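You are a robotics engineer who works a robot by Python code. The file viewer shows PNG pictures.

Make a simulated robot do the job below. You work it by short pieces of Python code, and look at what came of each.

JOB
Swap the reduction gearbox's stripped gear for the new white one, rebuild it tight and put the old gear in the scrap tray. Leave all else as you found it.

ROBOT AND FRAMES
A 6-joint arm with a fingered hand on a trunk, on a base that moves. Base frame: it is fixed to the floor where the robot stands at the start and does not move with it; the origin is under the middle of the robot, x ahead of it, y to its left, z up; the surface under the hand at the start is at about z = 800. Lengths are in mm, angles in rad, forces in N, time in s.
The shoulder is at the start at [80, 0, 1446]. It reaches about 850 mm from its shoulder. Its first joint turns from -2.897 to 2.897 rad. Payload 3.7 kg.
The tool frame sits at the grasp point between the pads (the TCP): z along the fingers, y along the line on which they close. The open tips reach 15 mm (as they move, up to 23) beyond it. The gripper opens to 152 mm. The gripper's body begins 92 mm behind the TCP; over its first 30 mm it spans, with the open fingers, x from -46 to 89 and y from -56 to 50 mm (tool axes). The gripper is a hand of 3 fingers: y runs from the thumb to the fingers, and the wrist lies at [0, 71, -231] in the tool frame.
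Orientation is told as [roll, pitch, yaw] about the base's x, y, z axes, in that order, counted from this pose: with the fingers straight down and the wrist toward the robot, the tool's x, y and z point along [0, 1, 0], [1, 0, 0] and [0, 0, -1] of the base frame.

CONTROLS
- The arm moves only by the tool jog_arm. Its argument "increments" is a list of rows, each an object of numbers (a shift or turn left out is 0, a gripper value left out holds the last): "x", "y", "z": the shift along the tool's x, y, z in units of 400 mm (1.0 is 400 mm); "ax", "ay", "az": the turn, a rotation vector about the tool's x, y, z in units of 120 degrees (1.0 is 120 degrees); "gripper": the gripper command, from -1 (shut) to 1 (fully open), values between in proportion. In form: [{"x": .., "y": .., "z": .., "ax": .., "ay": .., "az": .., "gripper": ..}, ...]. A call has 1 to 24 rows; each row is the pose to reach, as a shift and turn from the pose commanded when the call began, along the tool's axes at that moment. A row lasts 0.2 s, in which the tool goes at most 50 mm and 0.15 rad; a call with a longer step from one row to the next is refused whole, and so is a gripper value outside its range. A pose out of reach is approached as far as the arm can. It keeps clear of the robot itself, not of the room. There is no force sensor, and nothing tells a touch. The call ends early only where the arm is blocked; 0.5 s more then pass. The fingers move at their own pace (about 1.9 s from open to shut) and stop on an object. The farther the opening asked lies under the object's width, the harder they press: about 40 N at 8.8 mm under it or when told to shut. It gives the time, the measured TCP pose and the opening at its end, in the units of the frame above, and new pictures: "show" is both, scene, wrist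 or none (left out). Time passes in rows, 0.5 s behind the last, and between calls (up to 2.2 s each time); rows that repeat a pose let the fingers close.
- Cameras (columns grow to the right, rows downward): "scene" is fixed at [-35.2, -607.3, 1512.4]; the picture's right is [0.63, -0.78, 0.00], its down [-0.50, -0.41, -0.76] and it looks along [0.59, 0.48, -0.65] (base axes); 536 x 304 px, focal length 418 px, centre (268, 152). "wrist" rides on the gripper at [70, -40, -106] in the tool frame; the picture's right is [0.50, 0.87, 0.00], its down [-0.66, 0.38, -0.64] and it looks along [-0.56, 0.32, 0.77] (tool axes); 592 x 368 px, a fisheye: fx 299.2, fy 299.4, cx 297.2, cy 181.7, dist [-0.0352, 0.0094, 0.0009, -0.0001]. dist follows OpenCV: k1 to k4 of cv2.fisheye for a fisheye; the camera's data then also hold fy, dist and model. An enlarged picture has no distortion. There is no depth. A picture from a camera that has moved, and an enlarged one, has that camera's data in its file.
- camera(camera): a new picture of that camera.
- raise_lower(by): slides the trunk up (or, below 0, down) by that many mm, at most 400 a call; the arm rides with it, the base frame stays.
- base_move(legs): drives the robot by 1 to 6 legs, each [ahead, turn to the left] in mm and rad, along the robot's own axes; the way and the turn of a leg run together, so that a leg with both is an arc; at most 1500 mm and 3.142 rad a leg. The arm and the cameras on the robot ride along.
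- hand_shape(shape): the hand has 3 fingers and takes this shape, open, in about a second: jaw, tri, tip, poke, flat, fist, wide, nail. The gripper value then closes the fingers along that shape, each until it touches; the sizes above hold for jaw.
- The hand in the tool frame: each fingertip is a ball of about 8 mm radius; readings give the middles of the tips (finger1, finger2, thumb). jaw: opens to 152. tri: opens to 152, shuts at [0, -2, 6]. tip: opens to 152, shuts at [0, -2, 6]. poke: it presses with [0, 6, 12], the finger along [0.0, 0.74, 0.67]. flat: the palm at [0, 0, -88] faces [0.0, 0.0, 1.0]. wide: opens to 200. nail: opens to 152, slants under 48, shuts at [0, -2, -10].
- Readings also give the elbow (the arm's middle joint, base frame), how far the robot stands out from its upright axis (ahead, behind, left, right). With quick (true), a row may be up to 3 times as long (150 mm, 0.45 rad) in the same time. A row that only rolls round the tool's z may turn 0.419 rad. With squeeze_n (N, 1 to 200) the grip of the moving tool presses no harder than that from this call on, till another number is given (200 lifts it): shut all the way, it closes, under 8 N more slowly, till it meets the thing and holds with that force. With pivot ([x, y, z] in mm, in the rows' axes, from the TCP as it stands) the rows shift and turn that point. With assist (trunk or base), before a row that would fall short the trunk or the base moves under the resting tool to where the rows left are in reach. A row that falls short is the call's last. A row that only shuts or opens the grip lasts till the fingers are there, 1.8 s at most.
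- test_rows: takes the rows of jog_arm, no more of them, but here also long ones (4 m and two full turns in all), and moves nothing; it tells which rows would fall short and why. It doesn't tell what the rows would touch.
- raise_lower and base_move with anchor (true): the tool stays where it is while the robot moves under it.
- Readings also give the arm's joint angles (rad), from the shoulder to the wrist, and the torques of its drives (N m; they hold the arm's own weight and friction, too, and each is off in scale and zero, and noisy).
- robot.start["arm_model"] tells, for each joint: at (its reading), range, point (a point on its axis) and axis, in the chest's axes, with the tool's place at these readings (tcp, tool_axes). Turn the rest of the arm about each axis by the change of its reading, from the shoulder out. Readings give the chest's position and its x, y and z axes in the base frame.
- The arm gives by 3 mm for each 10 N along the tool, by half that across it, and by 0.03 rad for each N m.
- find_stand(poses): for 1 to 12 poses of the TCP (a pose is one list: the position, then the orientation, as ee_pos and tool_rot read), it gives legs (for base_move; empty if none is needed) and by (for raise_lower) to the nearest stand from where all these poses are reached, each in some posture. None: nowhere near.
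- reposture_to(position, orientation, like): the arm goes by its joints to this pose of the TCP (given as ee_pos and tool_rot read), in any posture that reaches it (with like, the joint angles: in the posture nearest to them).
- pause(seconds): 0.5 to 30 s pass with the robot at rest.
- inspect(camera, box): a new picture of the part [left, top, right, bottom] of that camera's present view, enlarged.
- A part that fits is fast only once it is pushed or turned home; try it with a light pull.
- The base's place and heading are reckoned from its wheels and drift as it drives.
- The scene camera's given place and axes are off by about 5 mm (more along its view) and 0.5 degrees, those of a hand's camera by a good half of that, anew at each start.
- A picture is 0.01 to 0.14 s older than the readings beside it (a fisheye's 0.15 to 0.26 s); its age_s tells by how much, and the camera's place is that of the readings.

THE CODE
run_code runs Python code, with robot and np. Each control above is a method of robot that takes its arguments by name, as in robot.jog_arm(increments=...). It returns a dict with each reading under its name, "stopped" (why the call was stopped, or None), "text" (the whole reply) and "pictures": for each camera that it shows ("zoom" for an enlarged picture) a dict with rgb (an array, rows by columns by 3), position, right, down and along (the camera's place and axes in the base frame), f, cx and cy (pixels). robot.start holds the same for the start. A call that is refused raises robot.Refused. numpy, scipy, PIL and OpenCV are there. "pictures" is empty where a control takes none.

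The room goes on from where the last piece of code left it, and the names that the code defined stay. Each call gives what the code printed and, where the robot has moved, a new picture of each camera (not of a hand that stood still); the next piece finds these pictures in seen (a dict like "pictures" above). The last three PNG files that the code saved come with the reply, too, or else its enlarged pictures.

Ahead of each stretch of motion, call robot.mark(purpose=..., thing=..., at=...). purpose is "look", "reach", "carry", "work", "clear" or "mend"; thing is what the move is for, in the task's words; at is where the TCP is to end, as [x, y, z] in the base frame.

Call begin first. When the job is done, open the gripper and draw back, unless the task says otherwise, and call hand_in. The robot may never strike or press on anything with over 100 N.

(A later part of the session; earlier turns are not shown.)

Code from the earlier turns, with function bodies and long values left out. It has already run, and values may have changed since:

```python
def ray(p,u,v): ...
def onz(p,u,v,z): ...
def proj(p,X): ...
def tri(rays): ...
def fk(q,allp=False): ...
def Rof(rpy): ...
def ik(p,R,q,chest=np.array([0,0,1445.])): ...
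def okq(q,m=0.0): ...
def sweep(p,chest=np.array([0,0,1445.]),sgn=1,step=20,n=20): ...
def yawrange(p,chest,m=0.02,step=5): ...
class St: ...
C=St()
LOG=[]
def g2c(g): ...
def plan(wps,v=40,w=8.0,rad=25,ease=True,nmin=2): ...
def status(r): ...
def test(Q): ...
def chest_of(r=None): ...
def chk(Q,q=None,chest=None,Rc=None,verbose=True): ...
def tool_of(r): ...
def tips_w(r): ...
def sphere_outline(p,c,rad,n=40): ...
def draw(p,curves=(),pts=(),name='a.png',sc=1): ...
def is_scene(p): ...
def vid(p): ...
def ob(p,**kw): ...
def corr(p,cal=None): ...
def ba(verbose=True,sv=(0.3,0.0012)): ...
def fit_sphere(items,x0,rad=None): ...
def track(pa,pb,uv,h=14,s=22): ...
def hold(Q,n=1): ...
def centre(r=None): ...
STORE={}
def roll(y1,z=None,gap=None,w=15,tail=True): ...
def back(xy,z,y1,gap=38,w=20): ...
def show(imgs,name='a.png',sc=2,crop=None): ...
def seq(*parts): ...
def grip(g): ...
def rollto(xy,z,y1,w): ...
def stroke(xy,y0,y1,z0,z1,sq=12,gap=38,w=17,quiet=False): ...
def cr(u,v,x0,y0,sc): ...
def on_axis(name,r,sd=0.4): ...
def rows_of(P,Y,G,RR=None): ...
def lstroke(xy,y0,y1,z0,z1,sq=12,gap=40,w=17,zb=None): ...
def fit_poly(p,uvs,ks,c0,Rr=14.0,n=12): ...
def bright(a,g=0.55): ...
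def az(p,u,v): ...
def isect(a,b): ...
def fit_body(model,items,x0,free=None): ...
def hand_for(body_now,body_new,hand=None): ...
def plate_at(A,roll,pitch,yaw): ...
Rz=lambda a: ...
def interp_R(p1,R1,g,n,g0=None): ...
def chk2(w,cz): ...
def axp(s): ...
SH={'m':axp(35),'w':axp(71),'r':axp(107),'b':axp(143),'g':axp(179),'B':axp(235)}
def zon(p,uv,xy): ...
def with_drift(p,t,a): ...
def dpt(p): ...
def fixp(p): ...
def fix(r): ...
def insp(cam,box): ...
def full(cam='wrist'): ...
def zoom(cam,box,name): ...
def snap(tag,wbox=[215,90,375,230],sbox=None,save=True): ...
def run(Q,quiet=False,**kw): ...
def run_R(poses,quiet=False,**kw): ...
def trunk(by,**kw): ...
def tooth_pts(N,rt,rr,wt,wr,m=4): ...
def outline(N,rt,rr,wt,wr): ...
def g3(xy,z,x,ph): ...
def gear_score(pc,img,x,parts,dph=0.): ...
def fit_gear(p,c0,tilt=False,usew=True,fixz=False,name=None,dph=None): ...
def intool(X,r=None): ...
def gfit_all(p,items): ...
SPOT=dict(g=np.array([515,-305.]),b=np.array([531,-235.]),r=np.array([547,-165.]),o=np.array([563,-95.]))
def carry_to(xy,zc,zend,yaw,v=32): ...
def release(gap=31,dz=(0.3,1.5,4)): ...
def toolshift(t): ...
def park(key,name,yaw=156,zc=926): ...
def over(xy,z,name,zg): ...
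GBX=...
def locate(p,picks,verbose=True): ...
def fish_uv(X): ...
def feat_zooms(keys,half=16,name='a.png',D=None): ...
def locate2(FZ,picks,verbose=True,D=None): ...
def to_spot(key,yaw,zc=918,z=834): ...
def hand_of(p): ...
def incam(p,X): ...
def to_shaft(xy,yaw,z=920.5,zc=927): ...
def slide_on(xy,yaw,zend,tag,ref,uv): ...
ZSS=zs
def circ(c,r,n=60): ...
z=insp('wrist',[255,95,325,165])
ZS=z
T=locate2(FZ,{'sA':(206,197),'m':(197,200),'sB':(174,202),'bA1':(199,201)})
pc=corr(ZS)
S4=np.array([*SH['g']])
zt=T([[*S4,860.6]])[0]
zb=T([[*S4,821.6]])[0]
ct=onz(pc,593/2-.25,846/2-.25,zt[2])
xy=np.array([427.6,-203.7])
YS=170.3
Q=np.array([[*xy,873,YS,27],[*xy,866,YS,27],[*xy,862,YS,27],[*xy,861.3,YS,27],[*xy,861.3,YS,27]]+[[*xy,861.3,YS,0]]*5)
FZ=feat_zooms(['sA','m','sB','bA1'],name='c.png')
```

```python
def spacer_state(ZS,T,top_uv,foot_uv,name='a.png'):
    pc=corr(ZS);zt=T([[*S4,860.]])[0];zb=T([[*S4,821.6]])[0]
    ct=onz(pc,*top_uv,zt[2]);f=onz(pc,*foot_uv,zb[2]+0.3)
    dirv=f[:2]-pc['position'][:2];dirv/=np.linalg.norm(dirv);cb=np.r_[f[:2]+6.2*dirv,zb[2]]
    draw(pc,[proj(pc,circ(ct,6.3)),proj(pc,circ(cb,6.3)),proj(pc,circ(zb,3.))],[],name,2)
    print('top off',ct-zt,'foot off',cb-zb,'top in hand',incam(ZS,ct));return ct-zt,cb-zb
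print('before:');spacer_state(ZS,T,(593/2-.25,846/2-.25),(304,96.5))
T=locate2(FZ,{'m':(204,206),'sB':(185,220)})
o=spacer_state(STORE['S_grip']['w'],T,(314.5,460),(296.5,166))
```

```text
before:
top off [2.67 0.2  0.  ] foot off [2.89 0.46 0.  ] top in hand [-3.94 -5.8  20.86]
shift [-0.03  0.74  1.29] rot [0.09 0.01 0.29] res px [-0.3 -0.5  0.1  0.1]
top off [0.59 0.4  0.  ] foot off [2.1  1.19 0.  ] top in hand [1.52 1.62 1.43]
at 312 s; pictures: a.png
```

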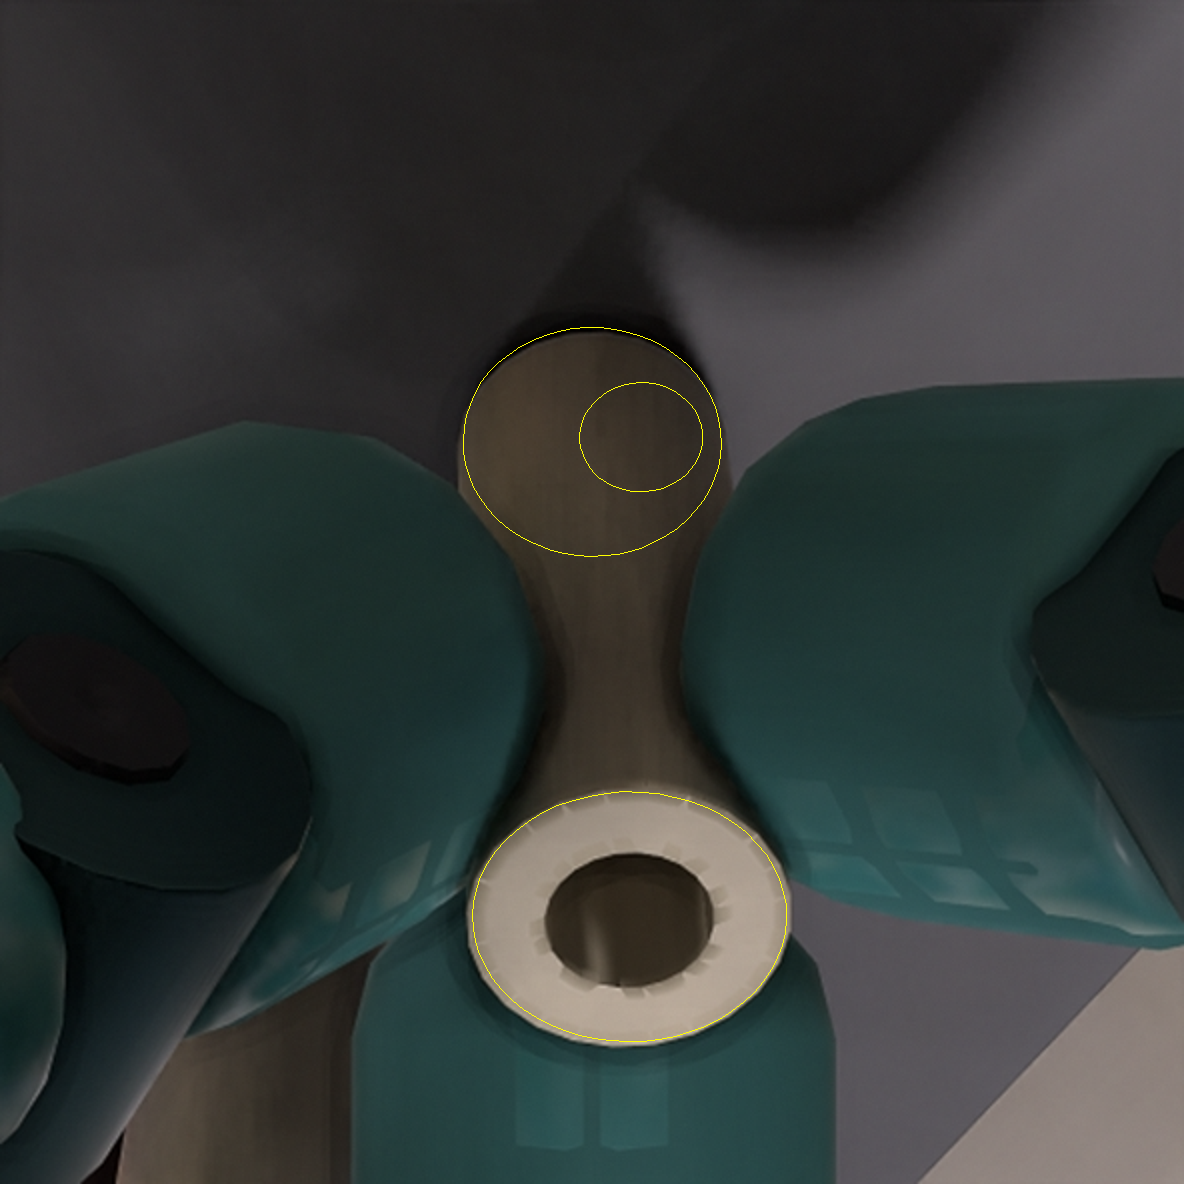

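```python
p=C.p.copy()
Q=np.array([[p[0],p[1],p[2]+2.5,YS,0],[p[0]-1.0,p[1]-0.3,p[2]+3.5,YS,0],[p[0]-2.2,p[1]-0.7,p[2]+3.5,YS,0],[p[0]-2.2,p[1]-0.7,p[2]+3.5,YS,0]])
r=run(Q)
d=snap('S_lift',wbox=[245,90,345,190],sbox=[245,185,285,225])
FZ=feat_zooms(['m','sB','bB2'],name='c.png')
```

```text
t 312.9 pos [427.1, -203.4, 866.9] rot [ -0.11  -0.17 170.38] gap 9.5 stopped None | err [1.7 1.  2.1]
  tips [[12.4, 7.2, 5.6], [-9.3, 5.1, 6.1], [0.7, -12.1, 5.4]] q [-1.216, -0.297, 0.0, 2.213, -0.279, -1.276, -2.723] tq [-2.59, 3.14, -1.22, 5.86, -0.16, 0.36, 0.29] chest [124.1, -174.2, 1377.6]
at 313 s; pictures: scene, wrist, a.png, b.png, c.png
```

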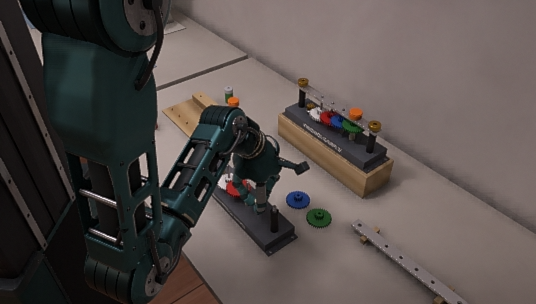

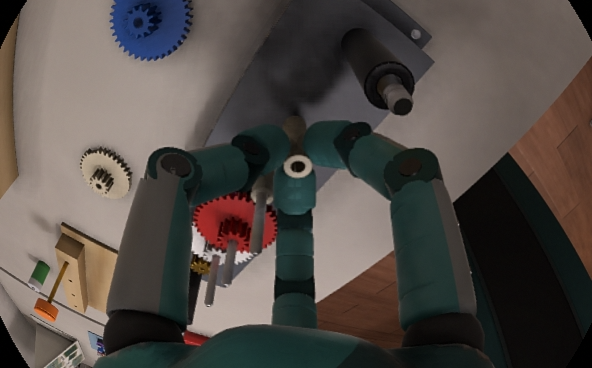

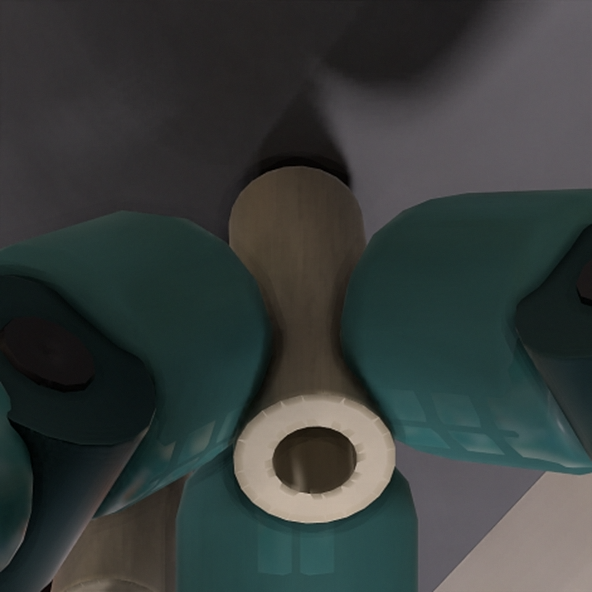

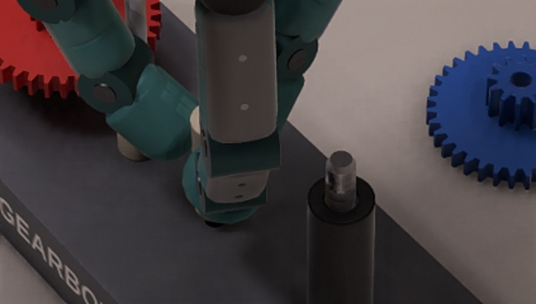

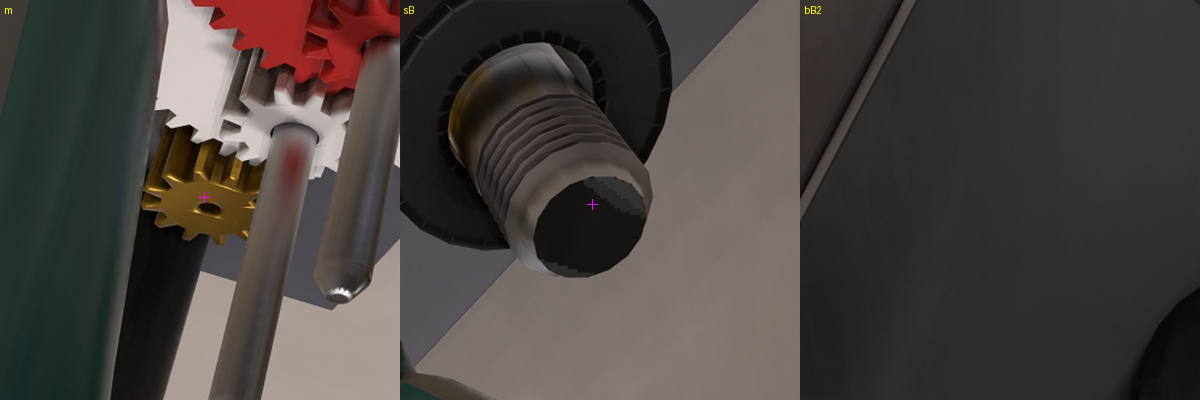

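```python
Tg=T
def cam_frame(p):
    pc=corr(p);return pc['position'],np.array([pc['right'],pc['down'],pc['along']]).T
pg,Bg=cam_frame(STORE['S_grip']['w'])
foot_g=Tg([[*S4,821.6]])[0]+np.array([2.3,0.9,0]);foot_cam=Bg.T@(foot_g-pg)
T=locate2(FZ,{'m':(209,208),'sB':(190,227)})
pl,Bl=cam_frame(STORE['S_lift']['w'])
print('foot off now',pl+Bl@foot_cam-T([[*S4,821.6]])[0])
z=insp('wrist',[275,100,315,140]);a=np.clip(z['rgb'].astype(float)*3,0,255).astype(np.uint8);show([a],'a.png',2)
```

```text
shift [-0.63  1.09  0.8 ] rot [0.06 0.01 0.22] res px [-0.3 -0.3  0.1  0.1]
foot off now [1.89 0.28 3.74]
at 313 s; pictures: a.png
```

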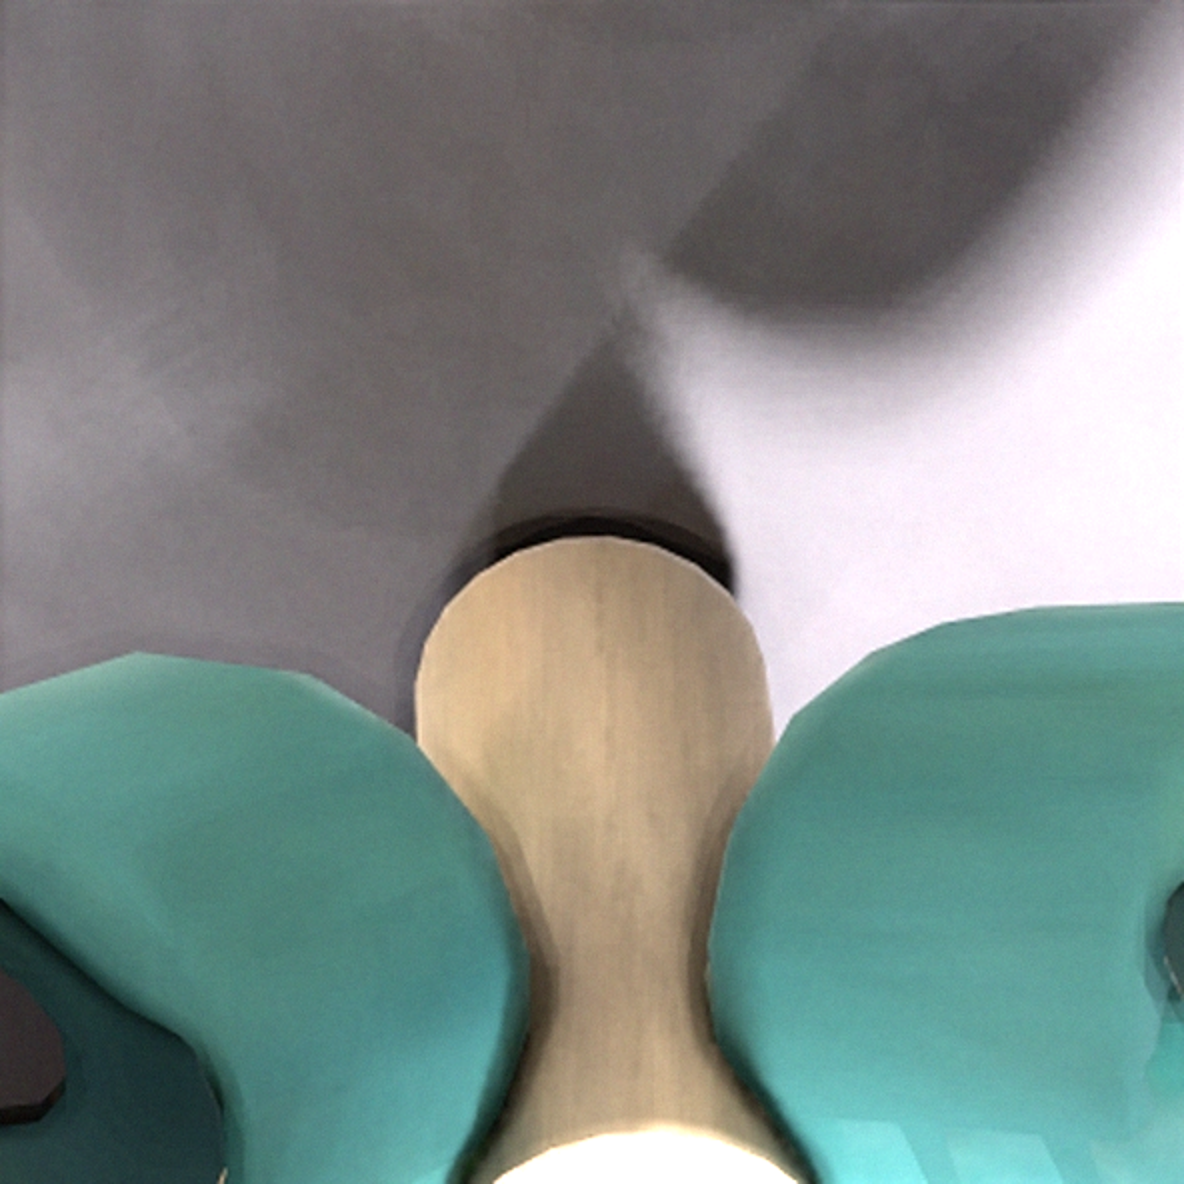

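```python
p=C.p.copy();xy=p[:2]+[-1.7,-0.3]
Q=np.array([[*xy,p[2]-0.5,YS,0],[*xy,p[2]-2.8,YS,0],[*xy,p[2]-2.8,YS,0],[*xy,p[2]-2.8,YS,0]])
r=run(Q)
d=snap('S_low',wbox=[245,90,345,190])
FZ=feat_zooms(['m','sB'],name='c.png')
```

```text
t 314.0 pos [424.0, -203.6, 862.9] rot [ -0.11  -0.17 170.38] gap 9.5 stopped None | err [0.3 1.1 0.9]
  tips [[12.4, 7.2, 5.6], [-9.3, 5.1, 6.1], [0.7, -12.1, 5.4]] q [-1.215, -0.304, 0.0, 2.204, -0.279, -1.262, -2.719] tq [-2.74, 2.88, -1.3, 5.98, -0.13, 0.47, 0.25] chest [124.1, -174.2, 1377.6]
at 314 s; pictures: scene, wrist, a.png, c.png
```

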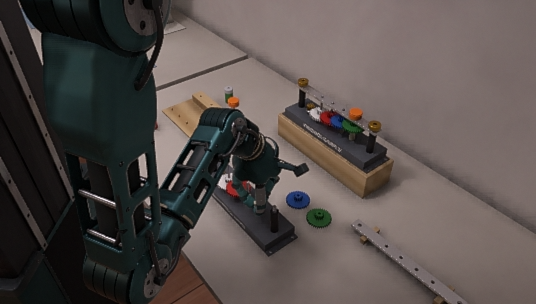

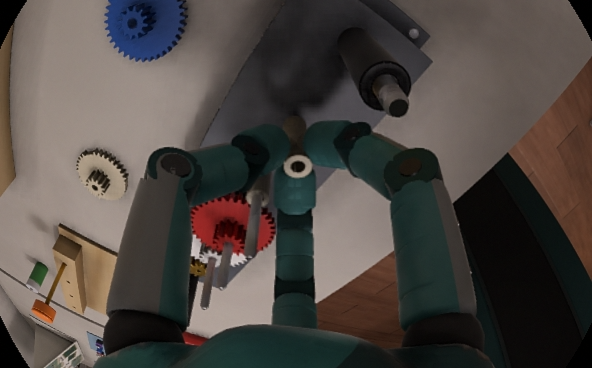

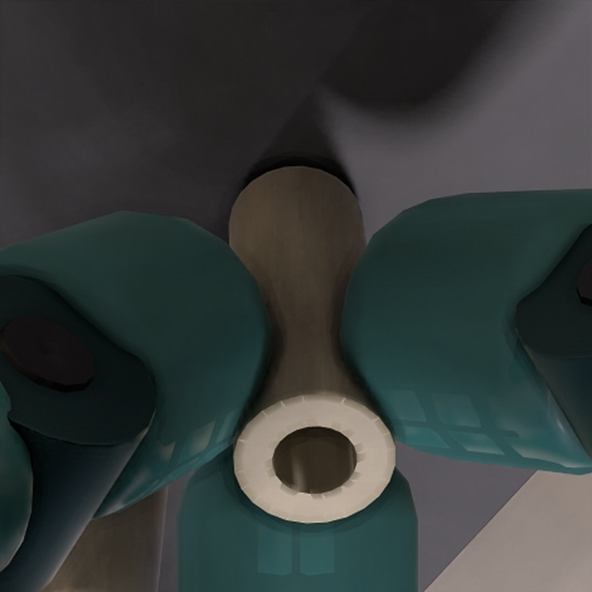

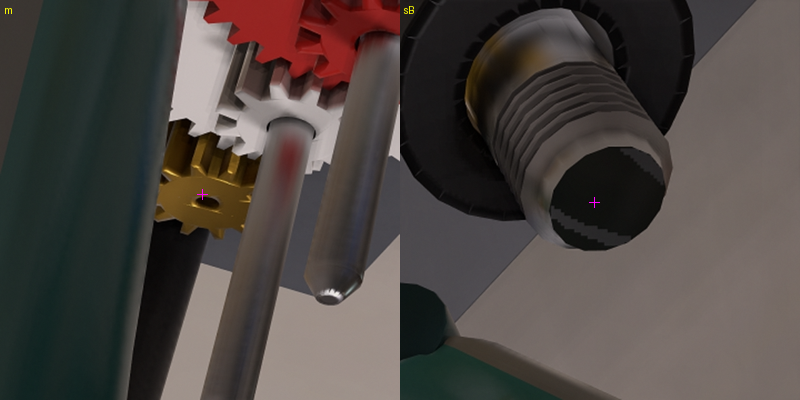

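```python
T=locate2(FZ,{'m':(207,202),'sB':(207.5,198.5)})
pl,Bl=cam_frame(STORE['S_low']['w'])
print('foot off now',pl+Bl@foot_cam-T([[*S4,821.6]])[0])
```

```text
shift [-0.5 -0.6  1.1] rot [0.08 0.01 0.28] res px [-0.3 -0.4  0.1  0.1]
foot off now [-0.68  0.32  0.87]
at 314 s; pictures: none, as the robot has not moved
```

```python
p=C.p.copy();xy=p[:2]+[0.7,-0.1];z=p[2]-1.1
run(np.array([[*xy,z,YS,0],[*xy,z,YS,0],[*xy,z,YS,20],[*xy,z+0.5,YS,27],[*xy,z+5,YS,27]]),quiet=True)
d=snap('S_rel',wbox=[245,90,345,190],save=False)
robot.mark(purpose='reach',thing='blue gear',at=[*SPOT['b'],822])
s=np.array(SPOT['b'],float)
Q=hold(plan([(C.p[0],C.p[1],918,168,27),(*(s*0.85+0.15*C.p[:2]),914,157,31),(*s,865,157,31),(*s,834,157,31)],v=38,w=8,rad=18),2)
print(Q.round(1));assert chk(Q,verbose=False)[0]
r=run(Q)
d=snap('B2_over',wbox=[215,70,375,230],sbox=[240,185,280,225])
show([STORE['S_rel']['w'],d['w']],'a.png',1.5);show([d['s']],'b.png',2)
```

```text
[[ 424.4 -204.8  887.7  169.3   27. ]
 [ 437.  -208.4  917.   166.5   27.6]
 [ 471.8 -218.2  915.9  162.2   29.1]
 [ 506.5 -228.   913.   158.1   30.6]
 [ 524.8 -233.2  884.   157.    31. ]
 [ 531.  -235.   848.5  157.    31. ]
 [ 531.  -235.   834.   157.    31. ]
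 [ 531.  -235.   834.   157.    31. ]
 [ 531.  -235.   834.   157.    31. ]]
t 318.4 pos [530.6, -236.3, 834.9] rot [  0.17   0.   157.15] gap 30.0 stopped None | err [-0.4 -1.3  0.9]
  tips [[19.9, 12.5, 6.3], [-20.0, 11.9, 5.8], [-0.1, -22.6, 6.5]] q [-1.073, 0.0, 0.0, 1.812, -0.347, -1.203, -2.604] tq [-3.07, 7.39, -1.55, 6.11, -0.23, 0.52, 0.32] chest [124.1, -174.1, 1377.6]
at 318 s; pictures: scene, wrist, a.png, b.png
```

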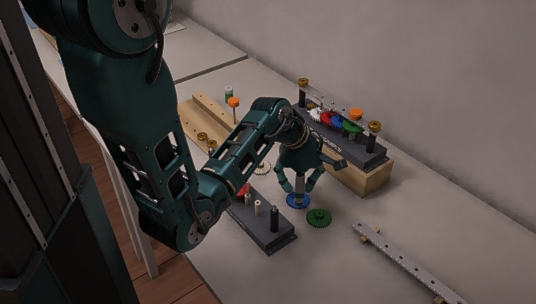

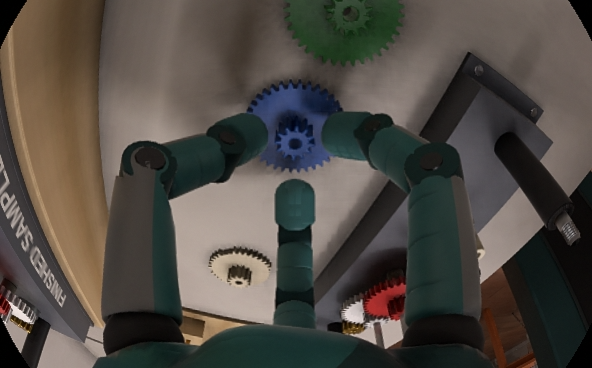

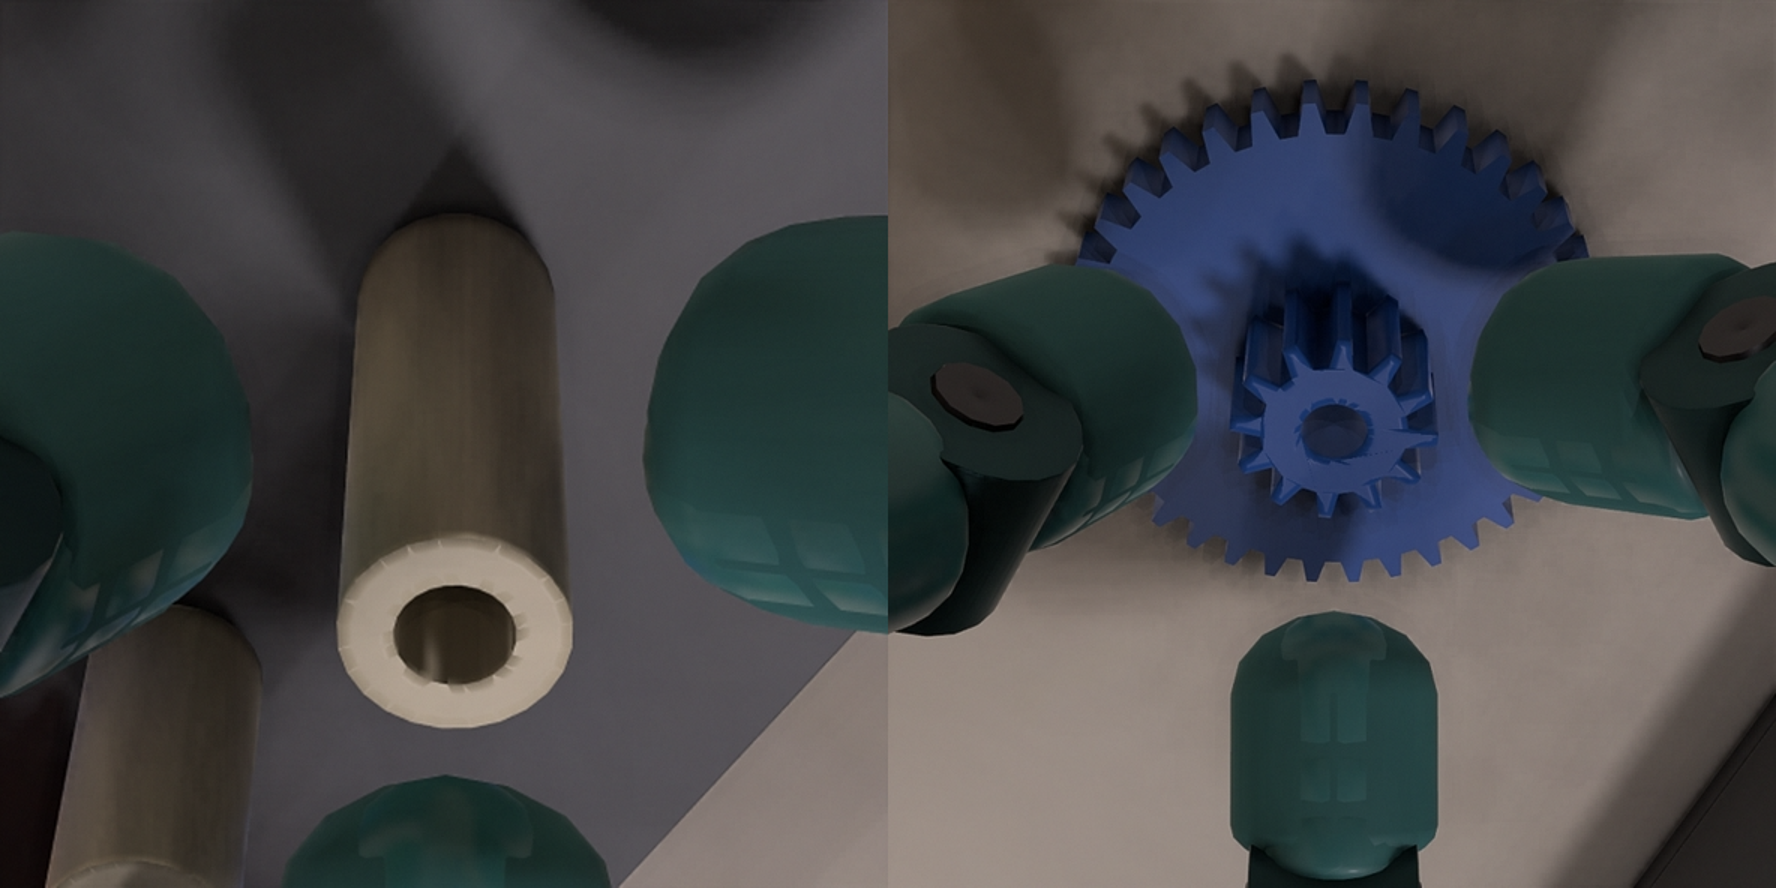

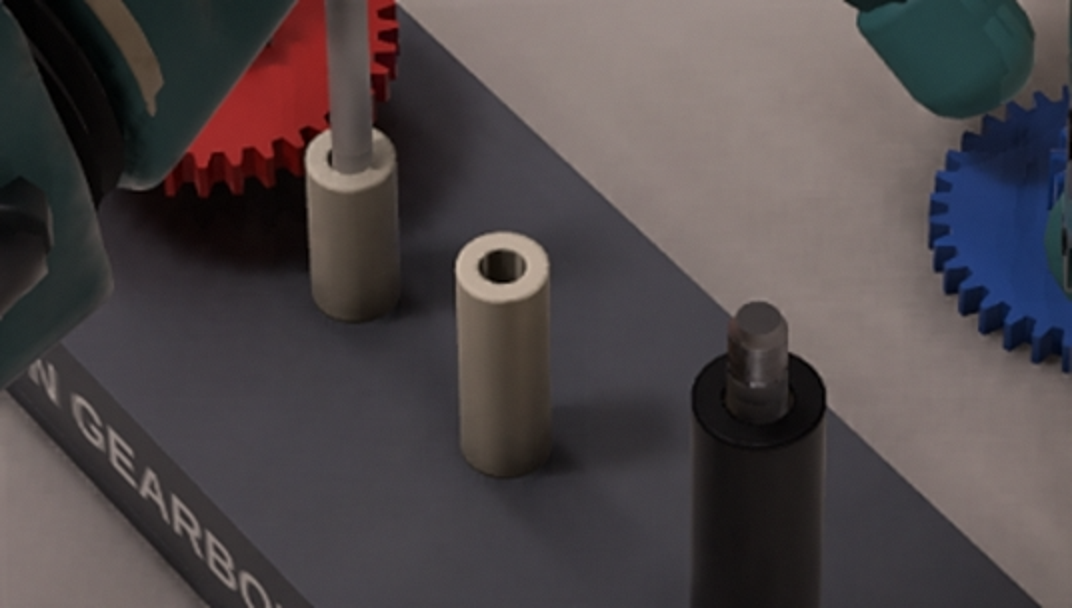

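```python
sc_=corr(STORE['B2_over']['s'])
a=onz(sc_,502/2-.25,266/2-.25,860.6);b=onz(corr(ZSS),511/2-.25,247/2-.25,860.6);print('spacer moved',a-b,a)
w=STORE['B2_over']['w'];g=fit_gear(w,onz(corr(w),(1335-888)/1.5,430/1.5,815.),name='a.png');print(g,incam(w,g['c']))
# red pinion phase from the picture over the spacer
w_=STORE['R2_seated']['w'];g_=fit_gear(w_,onz(corr(w_),286,386,859.3));print('red',g_)
def want(php): return (77.2+5-((php-257.2)%30)/3)%10
print(want(g_['php']),want(20.6))
```

```text
spacer moved [-3.54 -1.35  0.  ] [ 422.61 -206.39  860.6 ]
{'c': array([ 530.96, -235.6 ,  812.75]), 'php': np.float64(1.7544199411883226), 'phw': np.float64(1.8117219090569128), 'tilt': array([0., 0.]), 'score': np.float64(1.178608225741233)} [ 0.79  0.12 20.94]
red {'c': array([ 440.98, -133.73,  858.61]), 'php': np.float64(23.091583509005652), 'phw': np.float64(1.5783177269169015), 'tilt': array([0., 0.]), 'score': np.float64(0.9262685536365813)}
0.23613883033144134 1.0666666666666629
at 318 s; pictures: a.png
```

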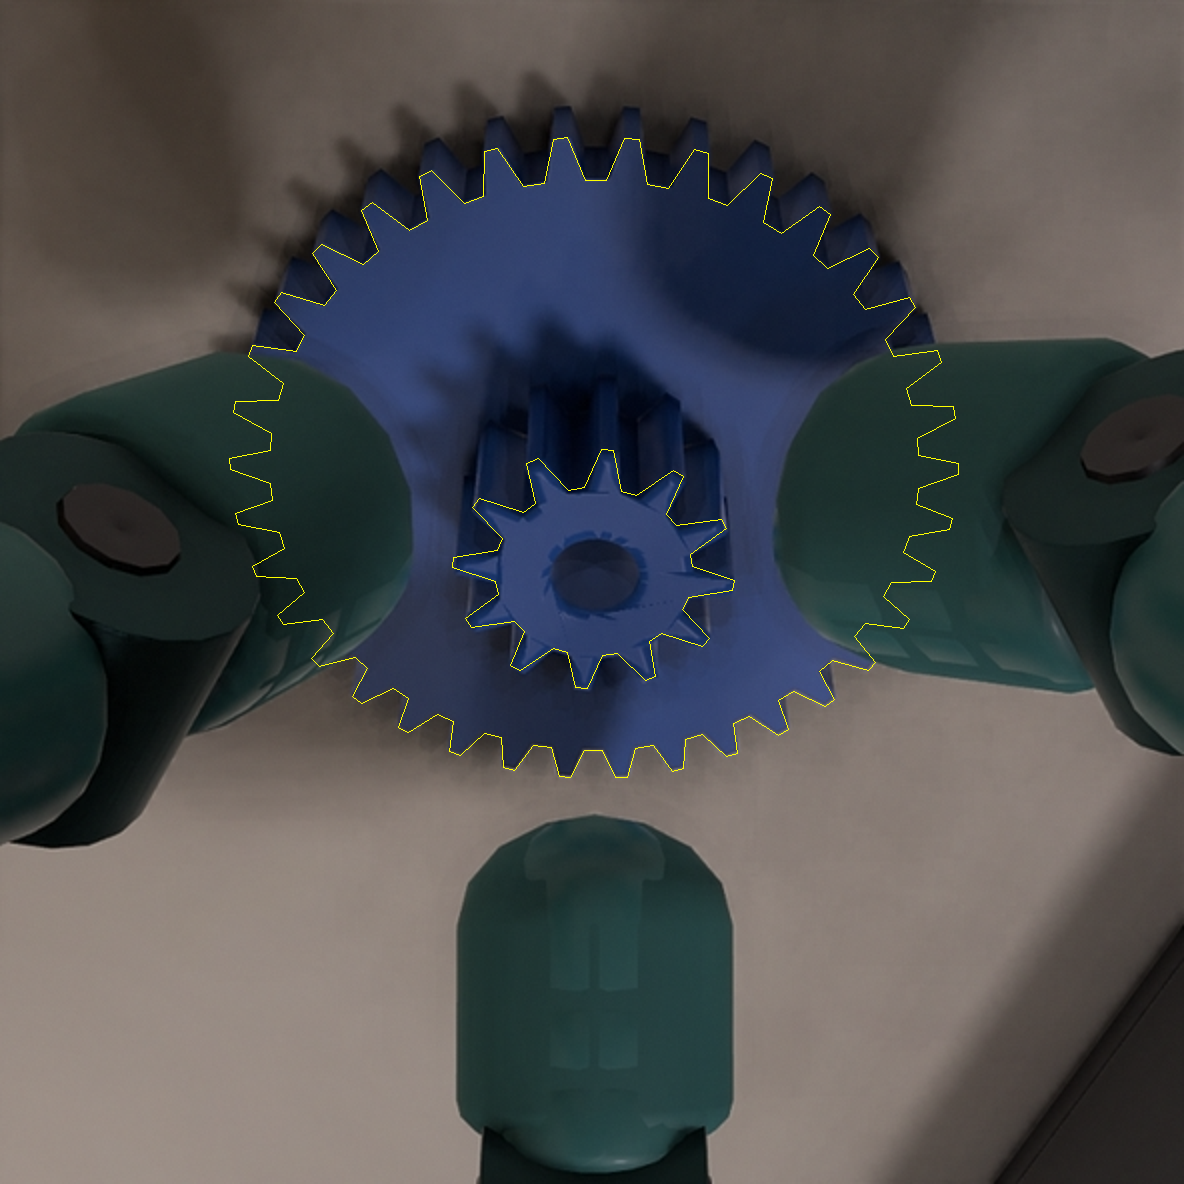

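```python
YB=158.3
xy=C.p[:2]+[-0.4,-0.3]
Q=np.array([[*xy,828,YB,31],[*xy,822.5,YB,31],[*xy,820.3,YB,31],[*xy,820.3,YB,31]]+[[*xy,820.3,YB,0]]*5)
robot.mark(purpose='reach',thing='blue gear',at=[*xy,820.3])
r=run(Q,squeeze_n=8)
d=snap('B2_grip',wbox=[215,60,375,220],save=False)
assert 9<r['finger_gap']<16
Q=to_shaft((431.4,-169.9),167.2);assert chk(Q,verbose=False)[0]
robot.mark(purpose='carry',thing='blue gear to its shaft',at=[431.4,-169.9,874])
r=run(Q)
d=snap('B2_overshaft',wbox=[215,60,375,220],save=False)
GBX['sp4']=(*S4,860.3)
FZ=feat_zooms(['sp4','t2','sA','sB'],name='b.png')
show([STORE['B2_grip']['w'],d['w']],'a.png',1.5)
```

```text
t 320.8 pos [530.3, -234.9, 822.4] rot [  0.23   0.06 158.06] gap 13.3 stopped None | err [-0.3  0.4  2.1]
  tips [[12.0, 7.0, 6.5], [-10.4, 5.9, 6.2], [-0.1, -14.8, 6.1]] q [-1.072, -0.007, 0.0, 1.768, -0.344, -1.15, -2.606] tq [-2.08, 7.48, -1.41, 5.95, -0.08, 0.4, 0.25] chest [124.1, -174.1, 1377.6]
t 322.7 pos [431.6, -168.8, 922.1] rot [ -0.17   0.06 167.12] gap 13.3 stopped None | err [0.2 1.1 1.6]
  tips [[12.0, 7.0, 6.5], [-10.4, 5.9, 6.2], [-0.1, -14.8, 6.1]] q [-1.384, -0.178, 0.0, 2.337, -0.4, -1.571, -2.608] tq [-1.75, 4.74, -1.12, 5.3, -0.09, 0.33, 0.2] chest [124.4, -174.1, 1377.6]
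at 323 s; pictures: scene, wrist, b.png, a.png
```

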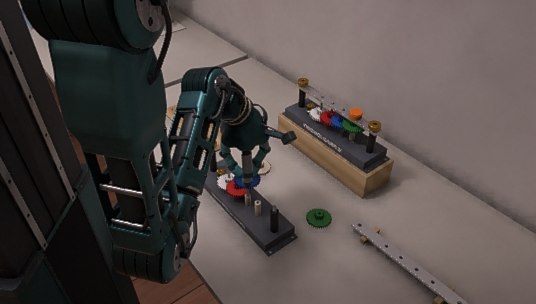

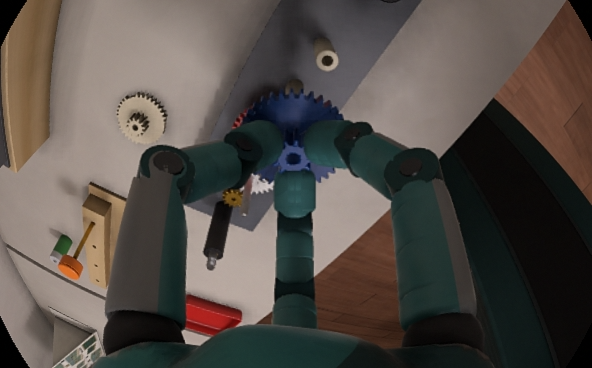

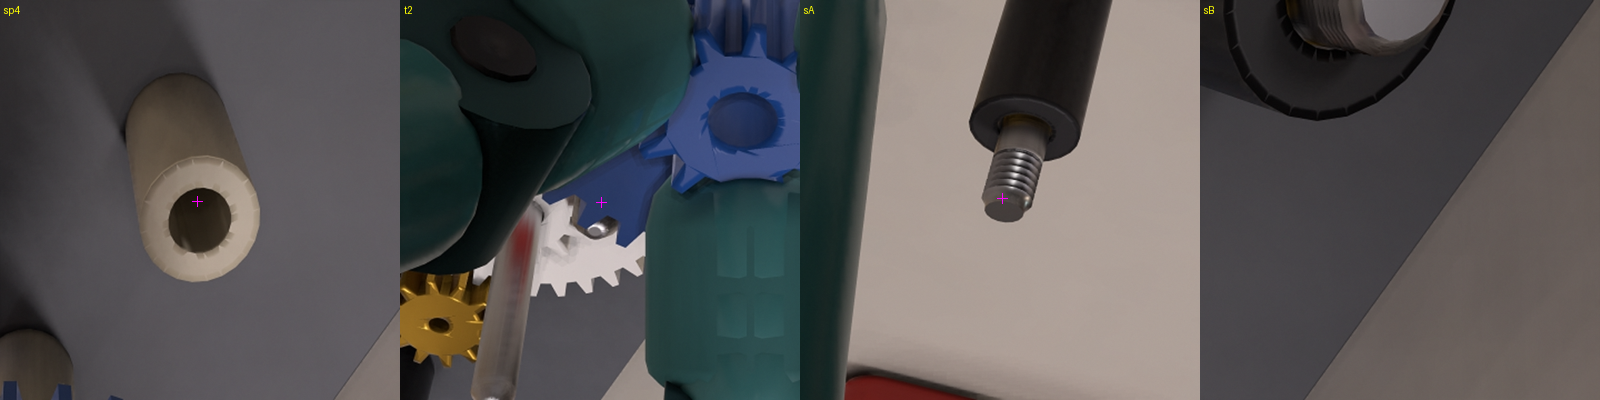

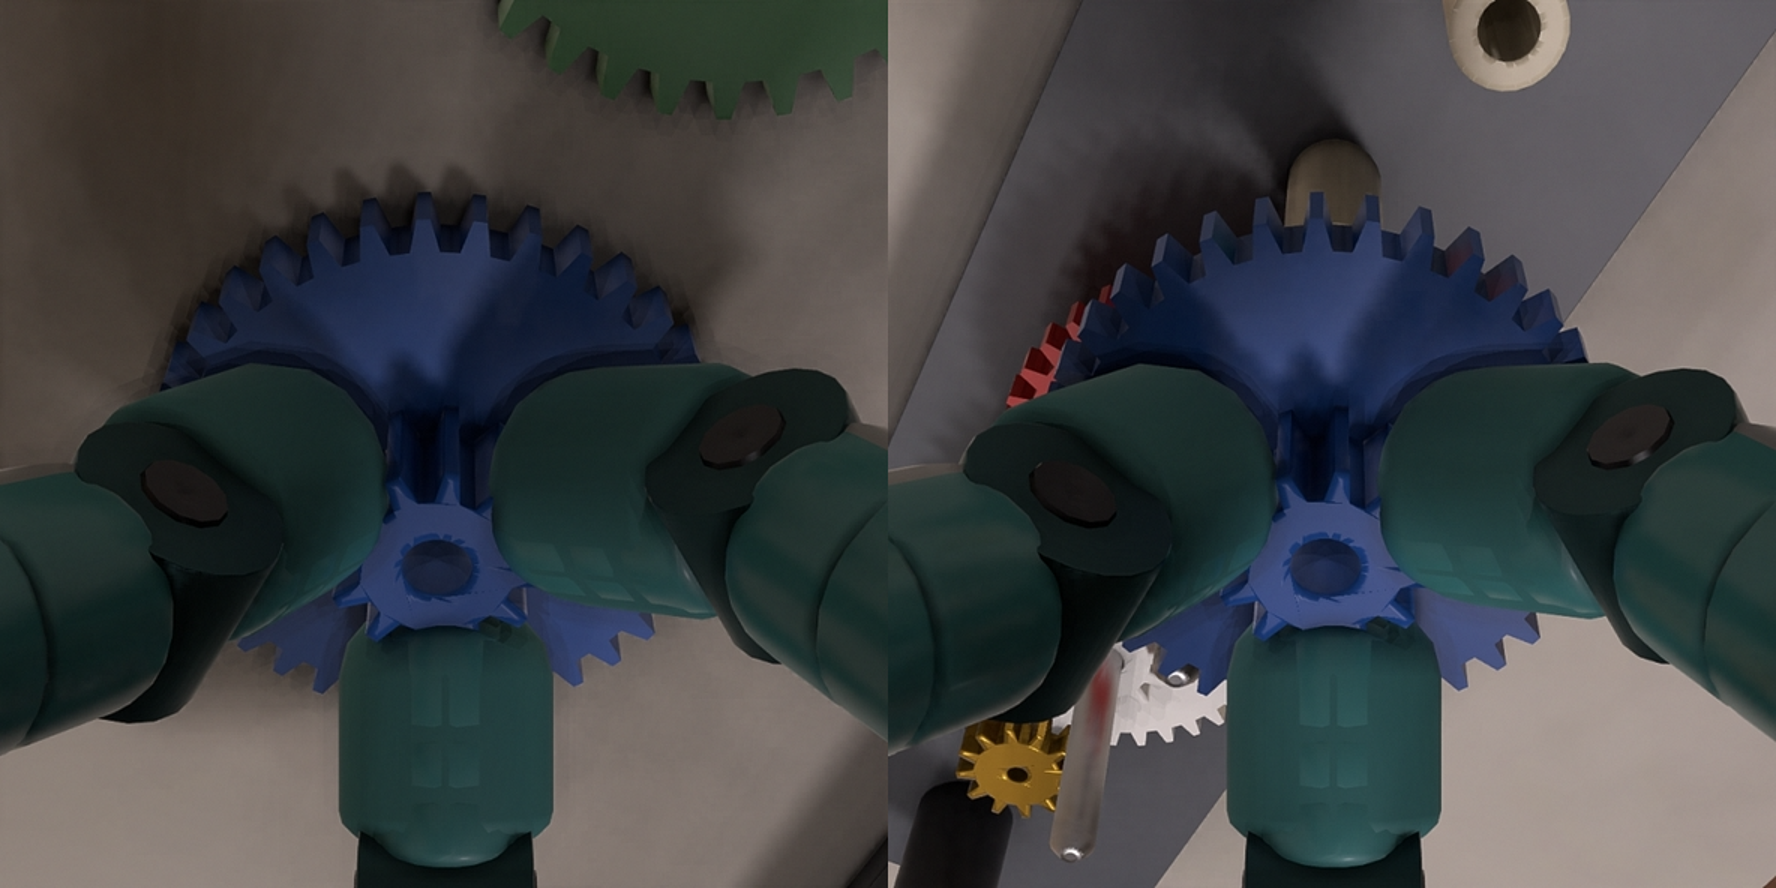

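```python
FZ0=FZ
FZ=feat_zooms(['m','t1','bA1','sA'],name='b.png');FZ.update({k:FZ0[k] for k in ('sp4','t2')})
w=STORE['B2_overshaft']['w'];g=fit_gear(w,onz(corr(w),(1330-888)/1.5-.2,567/1.5-.2,915.),name='a.png',tilt=True);print(g,incam(w,g['c']))
```

```text
{'c': array([ 433.  , -168.36,  914.89]), 'php': np.float64(8.36719660874151), 'phw': np.float64(8.389790269830804), 'tilt': array([0.45, 0.4 ]), 'score': np.float64(0.8990504278892935)} [ 1.16 -0.89  5.68]
at 323 s; pictures: b.png, a.png
```

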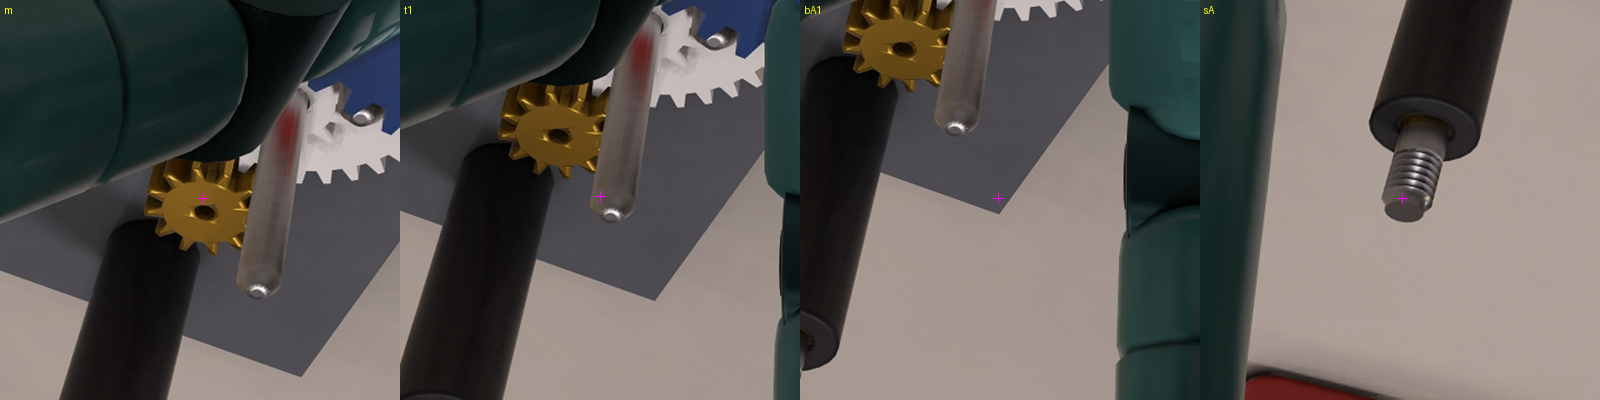

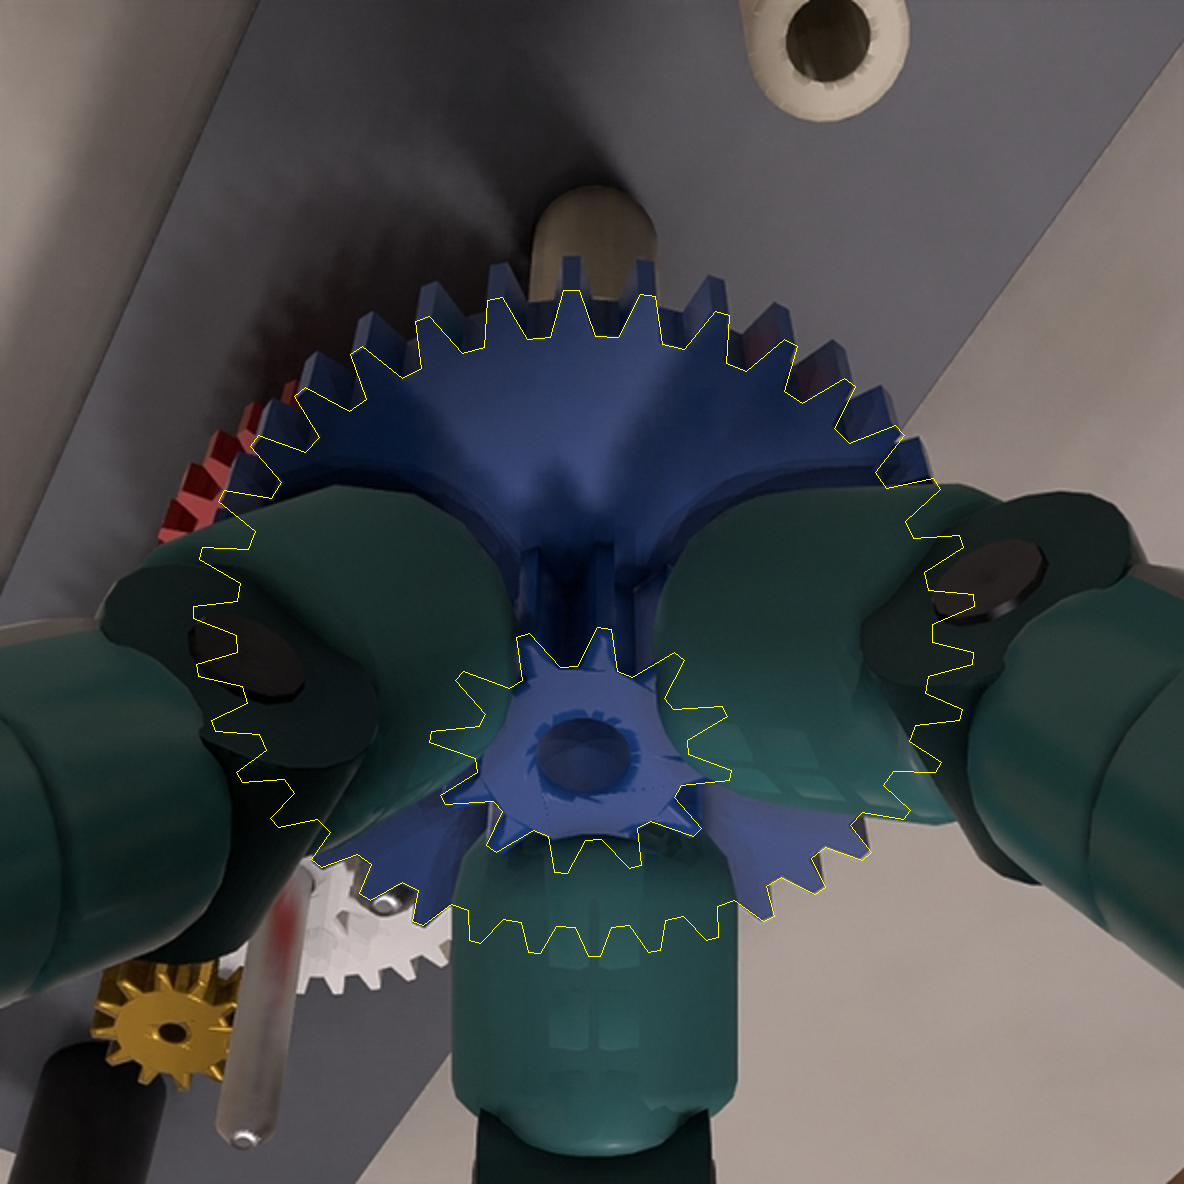

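```python
pc=corr(w);dv=np.array(SH['b'])-pc['position'][:2];dv/=np.linalg.norm(dv)
GBX['f3']=(*(np.array(SH['b'])-6.2*dv),821.9)
FZ['f3']=dict(w);FZ['f3']['s']=2.0
for picks in ({'m':(205,212),'t1':(211,216),'bA1':(199,214),'sA':(205,209),'t2':(197,230),'f3':(595,185)},{'m':(205,212),'bA1':(199,214),'sA':(205,209),'f3':(595,185)},{'m':(205,212),'bA1':(199,214),'sA':(205,209),'t1':(211,216),'t2':(197,230)}):
    T=locate2(FZ,picks)
    t3=T([GBX['t3']])[0];print('gear-shaft',g['c']-t3)
    p4=corr(FZ['sp4']);s_=FZ['sp4']['s'];z4=T([GBX['sp4']])[0];print('spacer off',onz(p4,200.5/s_-.5,220.5/s_-.5,z4[2])-z4)
```

```text
shift [-0.97  4.16 -0.51] rot [ 0.   -0.01  0.02] res px [  1.5   4.2 -11.8   0.1   0.7  -6.6   2.4   3.5   6.7  -4.    1.5   4.8]
gear-shaft [ 1.41 -2.76 25.21]
spacer off [-0.1  -2.38  0.  ]
shift [-0.73  3.35 -0.12] rot [0.32 0.11 0.1 ] res px [-0.1  1.4  0.3 -5.5 -0.6  2.3  0.8  0.8]
gear-shaft [ 0.93 -1.68 25.35]
spacer off [-0.63 -1.37  0.  ]
shift [-1.05  5.41 -1.55] rot [ 0.12  0.07 -0.11] res px [  2.    5.7  -0.5  -5.4   3.    1.  -11.2   0.1   6.7  -1.8]
gear-shaft [ 1.67 -3.99 26.44]
spacer off [ 0.04 -3.35  0.  ]
at 323 s; pictures: none, as the robot has not moved
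```

```python
xy=C.p[:2]+[-1.0,2.0]
robot.mark(purpose='carry',thing='blue gear onto its shaft',at=[*xy,873.2])
print(slide_on(xy,169.4,873.2,'B2',STORE['B2_overshaft']['w'],(294,378)))
FZ=feat_zooms(['sp4','m','sA','sB'],name='b.png')
```

```text
gear shift in hand px [-1.55  5.21] 0.962513
time_s: 325.3
ee_pos: [433.2, -172.1, 915.5]
tool_rot: [-0.006, 0.037, 2.946]
finger_gap: 14.9
shape: jaw
fingertips: [[11.4, 7.0, 4.8], [-10.4, 5.9, 6.2], [0.2, -15.9, 6.2]]
joint angles: [-1.4, -0.199, 0.0, 2.318, -0.4, -1.492, -2.615]
joint torques: [-2.07, 2.21, -1.37, 3.01, 0.14, 0.16, 0.23]
elbow: [133.3, -259.0, 1035.4]
joints allow a turn about the tool's z of: [0.873, -0.349]
trunk travel left (down, up): [-740.0, 100.0]
robot x, y, heading: [121.2, -180.0, -0.971]
stands out: [276.0, 268.0, 314.0, 304.0]
chest position: [122.6, -180.2, 1377.3]
chest axes: [[0.565, -0.8251, -0.0006], [0.8251, 0.565, -0.0015], [0.0016, 0.0003, 1.0]]
stopped in row 4: the arm was blocked; the commanded pose is now the measured one
Traceback (most recent call last):
  File "code157", line 3, in <module>
    print(slide_on(xy,169.4,873.2,'B2',STORE['B2_overshaft']['w'],(294,378)))
          ~~~~~~~~^^^^^^^^^^^^^^^^^^^^^^^^^^^^^^^^^^^^^^^^^^^^^^^^^^^^^^^^^^
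  File "code140", line 8, in slide_on
    run(np.array([[*xy,z,yaw,0] for z in zs]))
    ~~~^^^^^^^^^^^^^^^^^^^^^^^^^^^^^^^^^^^^^^^
  File "code94", line 32, in run
    print(r['text']);raise RuntimeError('stopped')
                     ^^^^^^^^^^^^^^^^^^^^^^^^^^^^^
RuntimeError: stopped
at 325 s; pictures: scene, wrist, 526_zoom.png
```

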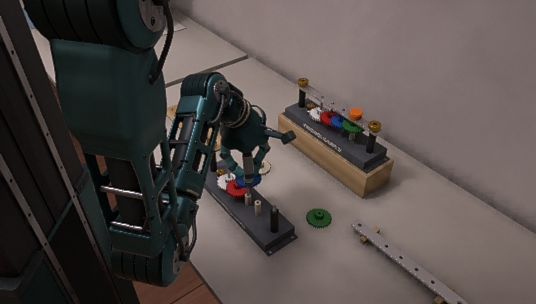

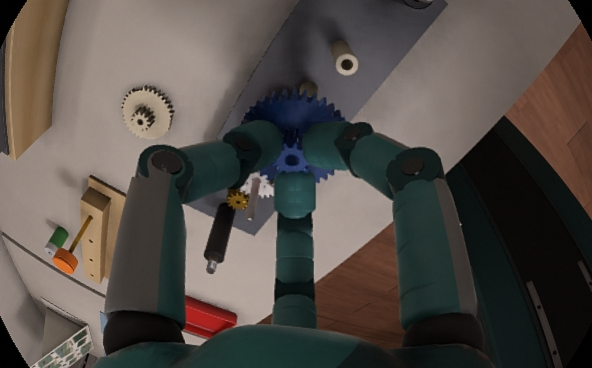

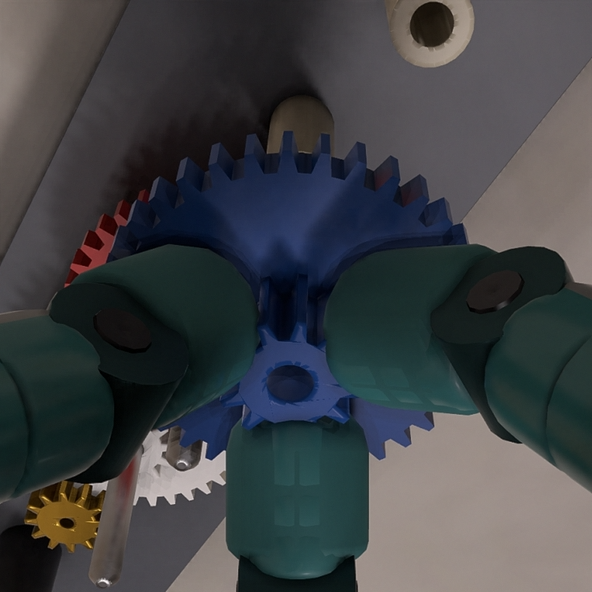

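```python
for L in LOG[-3:]: print(L['time_s'],L['ee_pos'],L['tool_rot'],L['joint torques'],L['chest position'])
rb=C.last
d=snap('B2_blocked',wbox=[215,60,375,220],sbox=[225,160,275,215],save=False)
show([STORE['B2_overshaft']['w'],STORE['B2_ontip']['w'],d['w']],'a.png',1);show([d['s']],'b.png',2)
print(STORE['B2_ontip']['w']['position'],d['w']['position'])
```

```text
322.7 [431.6, -168.8, 922.1] [-0.003, 0.001, np.float64(2.9167409035395586)] [-1.75, 4.74, -1.12, 5.3, -0.09, 0.33, 0.2] [124.4, -174.1, 1377.6]
324.2 [432.0, -167.8, 915.3] [-0.001, 0.013, np.float64(2.9577409035395585)] [-3.12, -0.92, -1.21, -0.68, 0.55, -0.91, 0.38] [123.0, -177.0, 1378.5]
325.3 [437.2, -164.8, 915.5] [-0.006, 0.037, np.float64(2.958740903539559)] [-2.07, 2.21, -1.37, 3.01, 0.14, 0.16, 0.23] [126.7, -176.9, 1377.3]
[ 456.09 -243.58 1020.5 ] [ 458.75 -240.84 1020.5 ]
at 325 s; pictures: a.png, b.png
```

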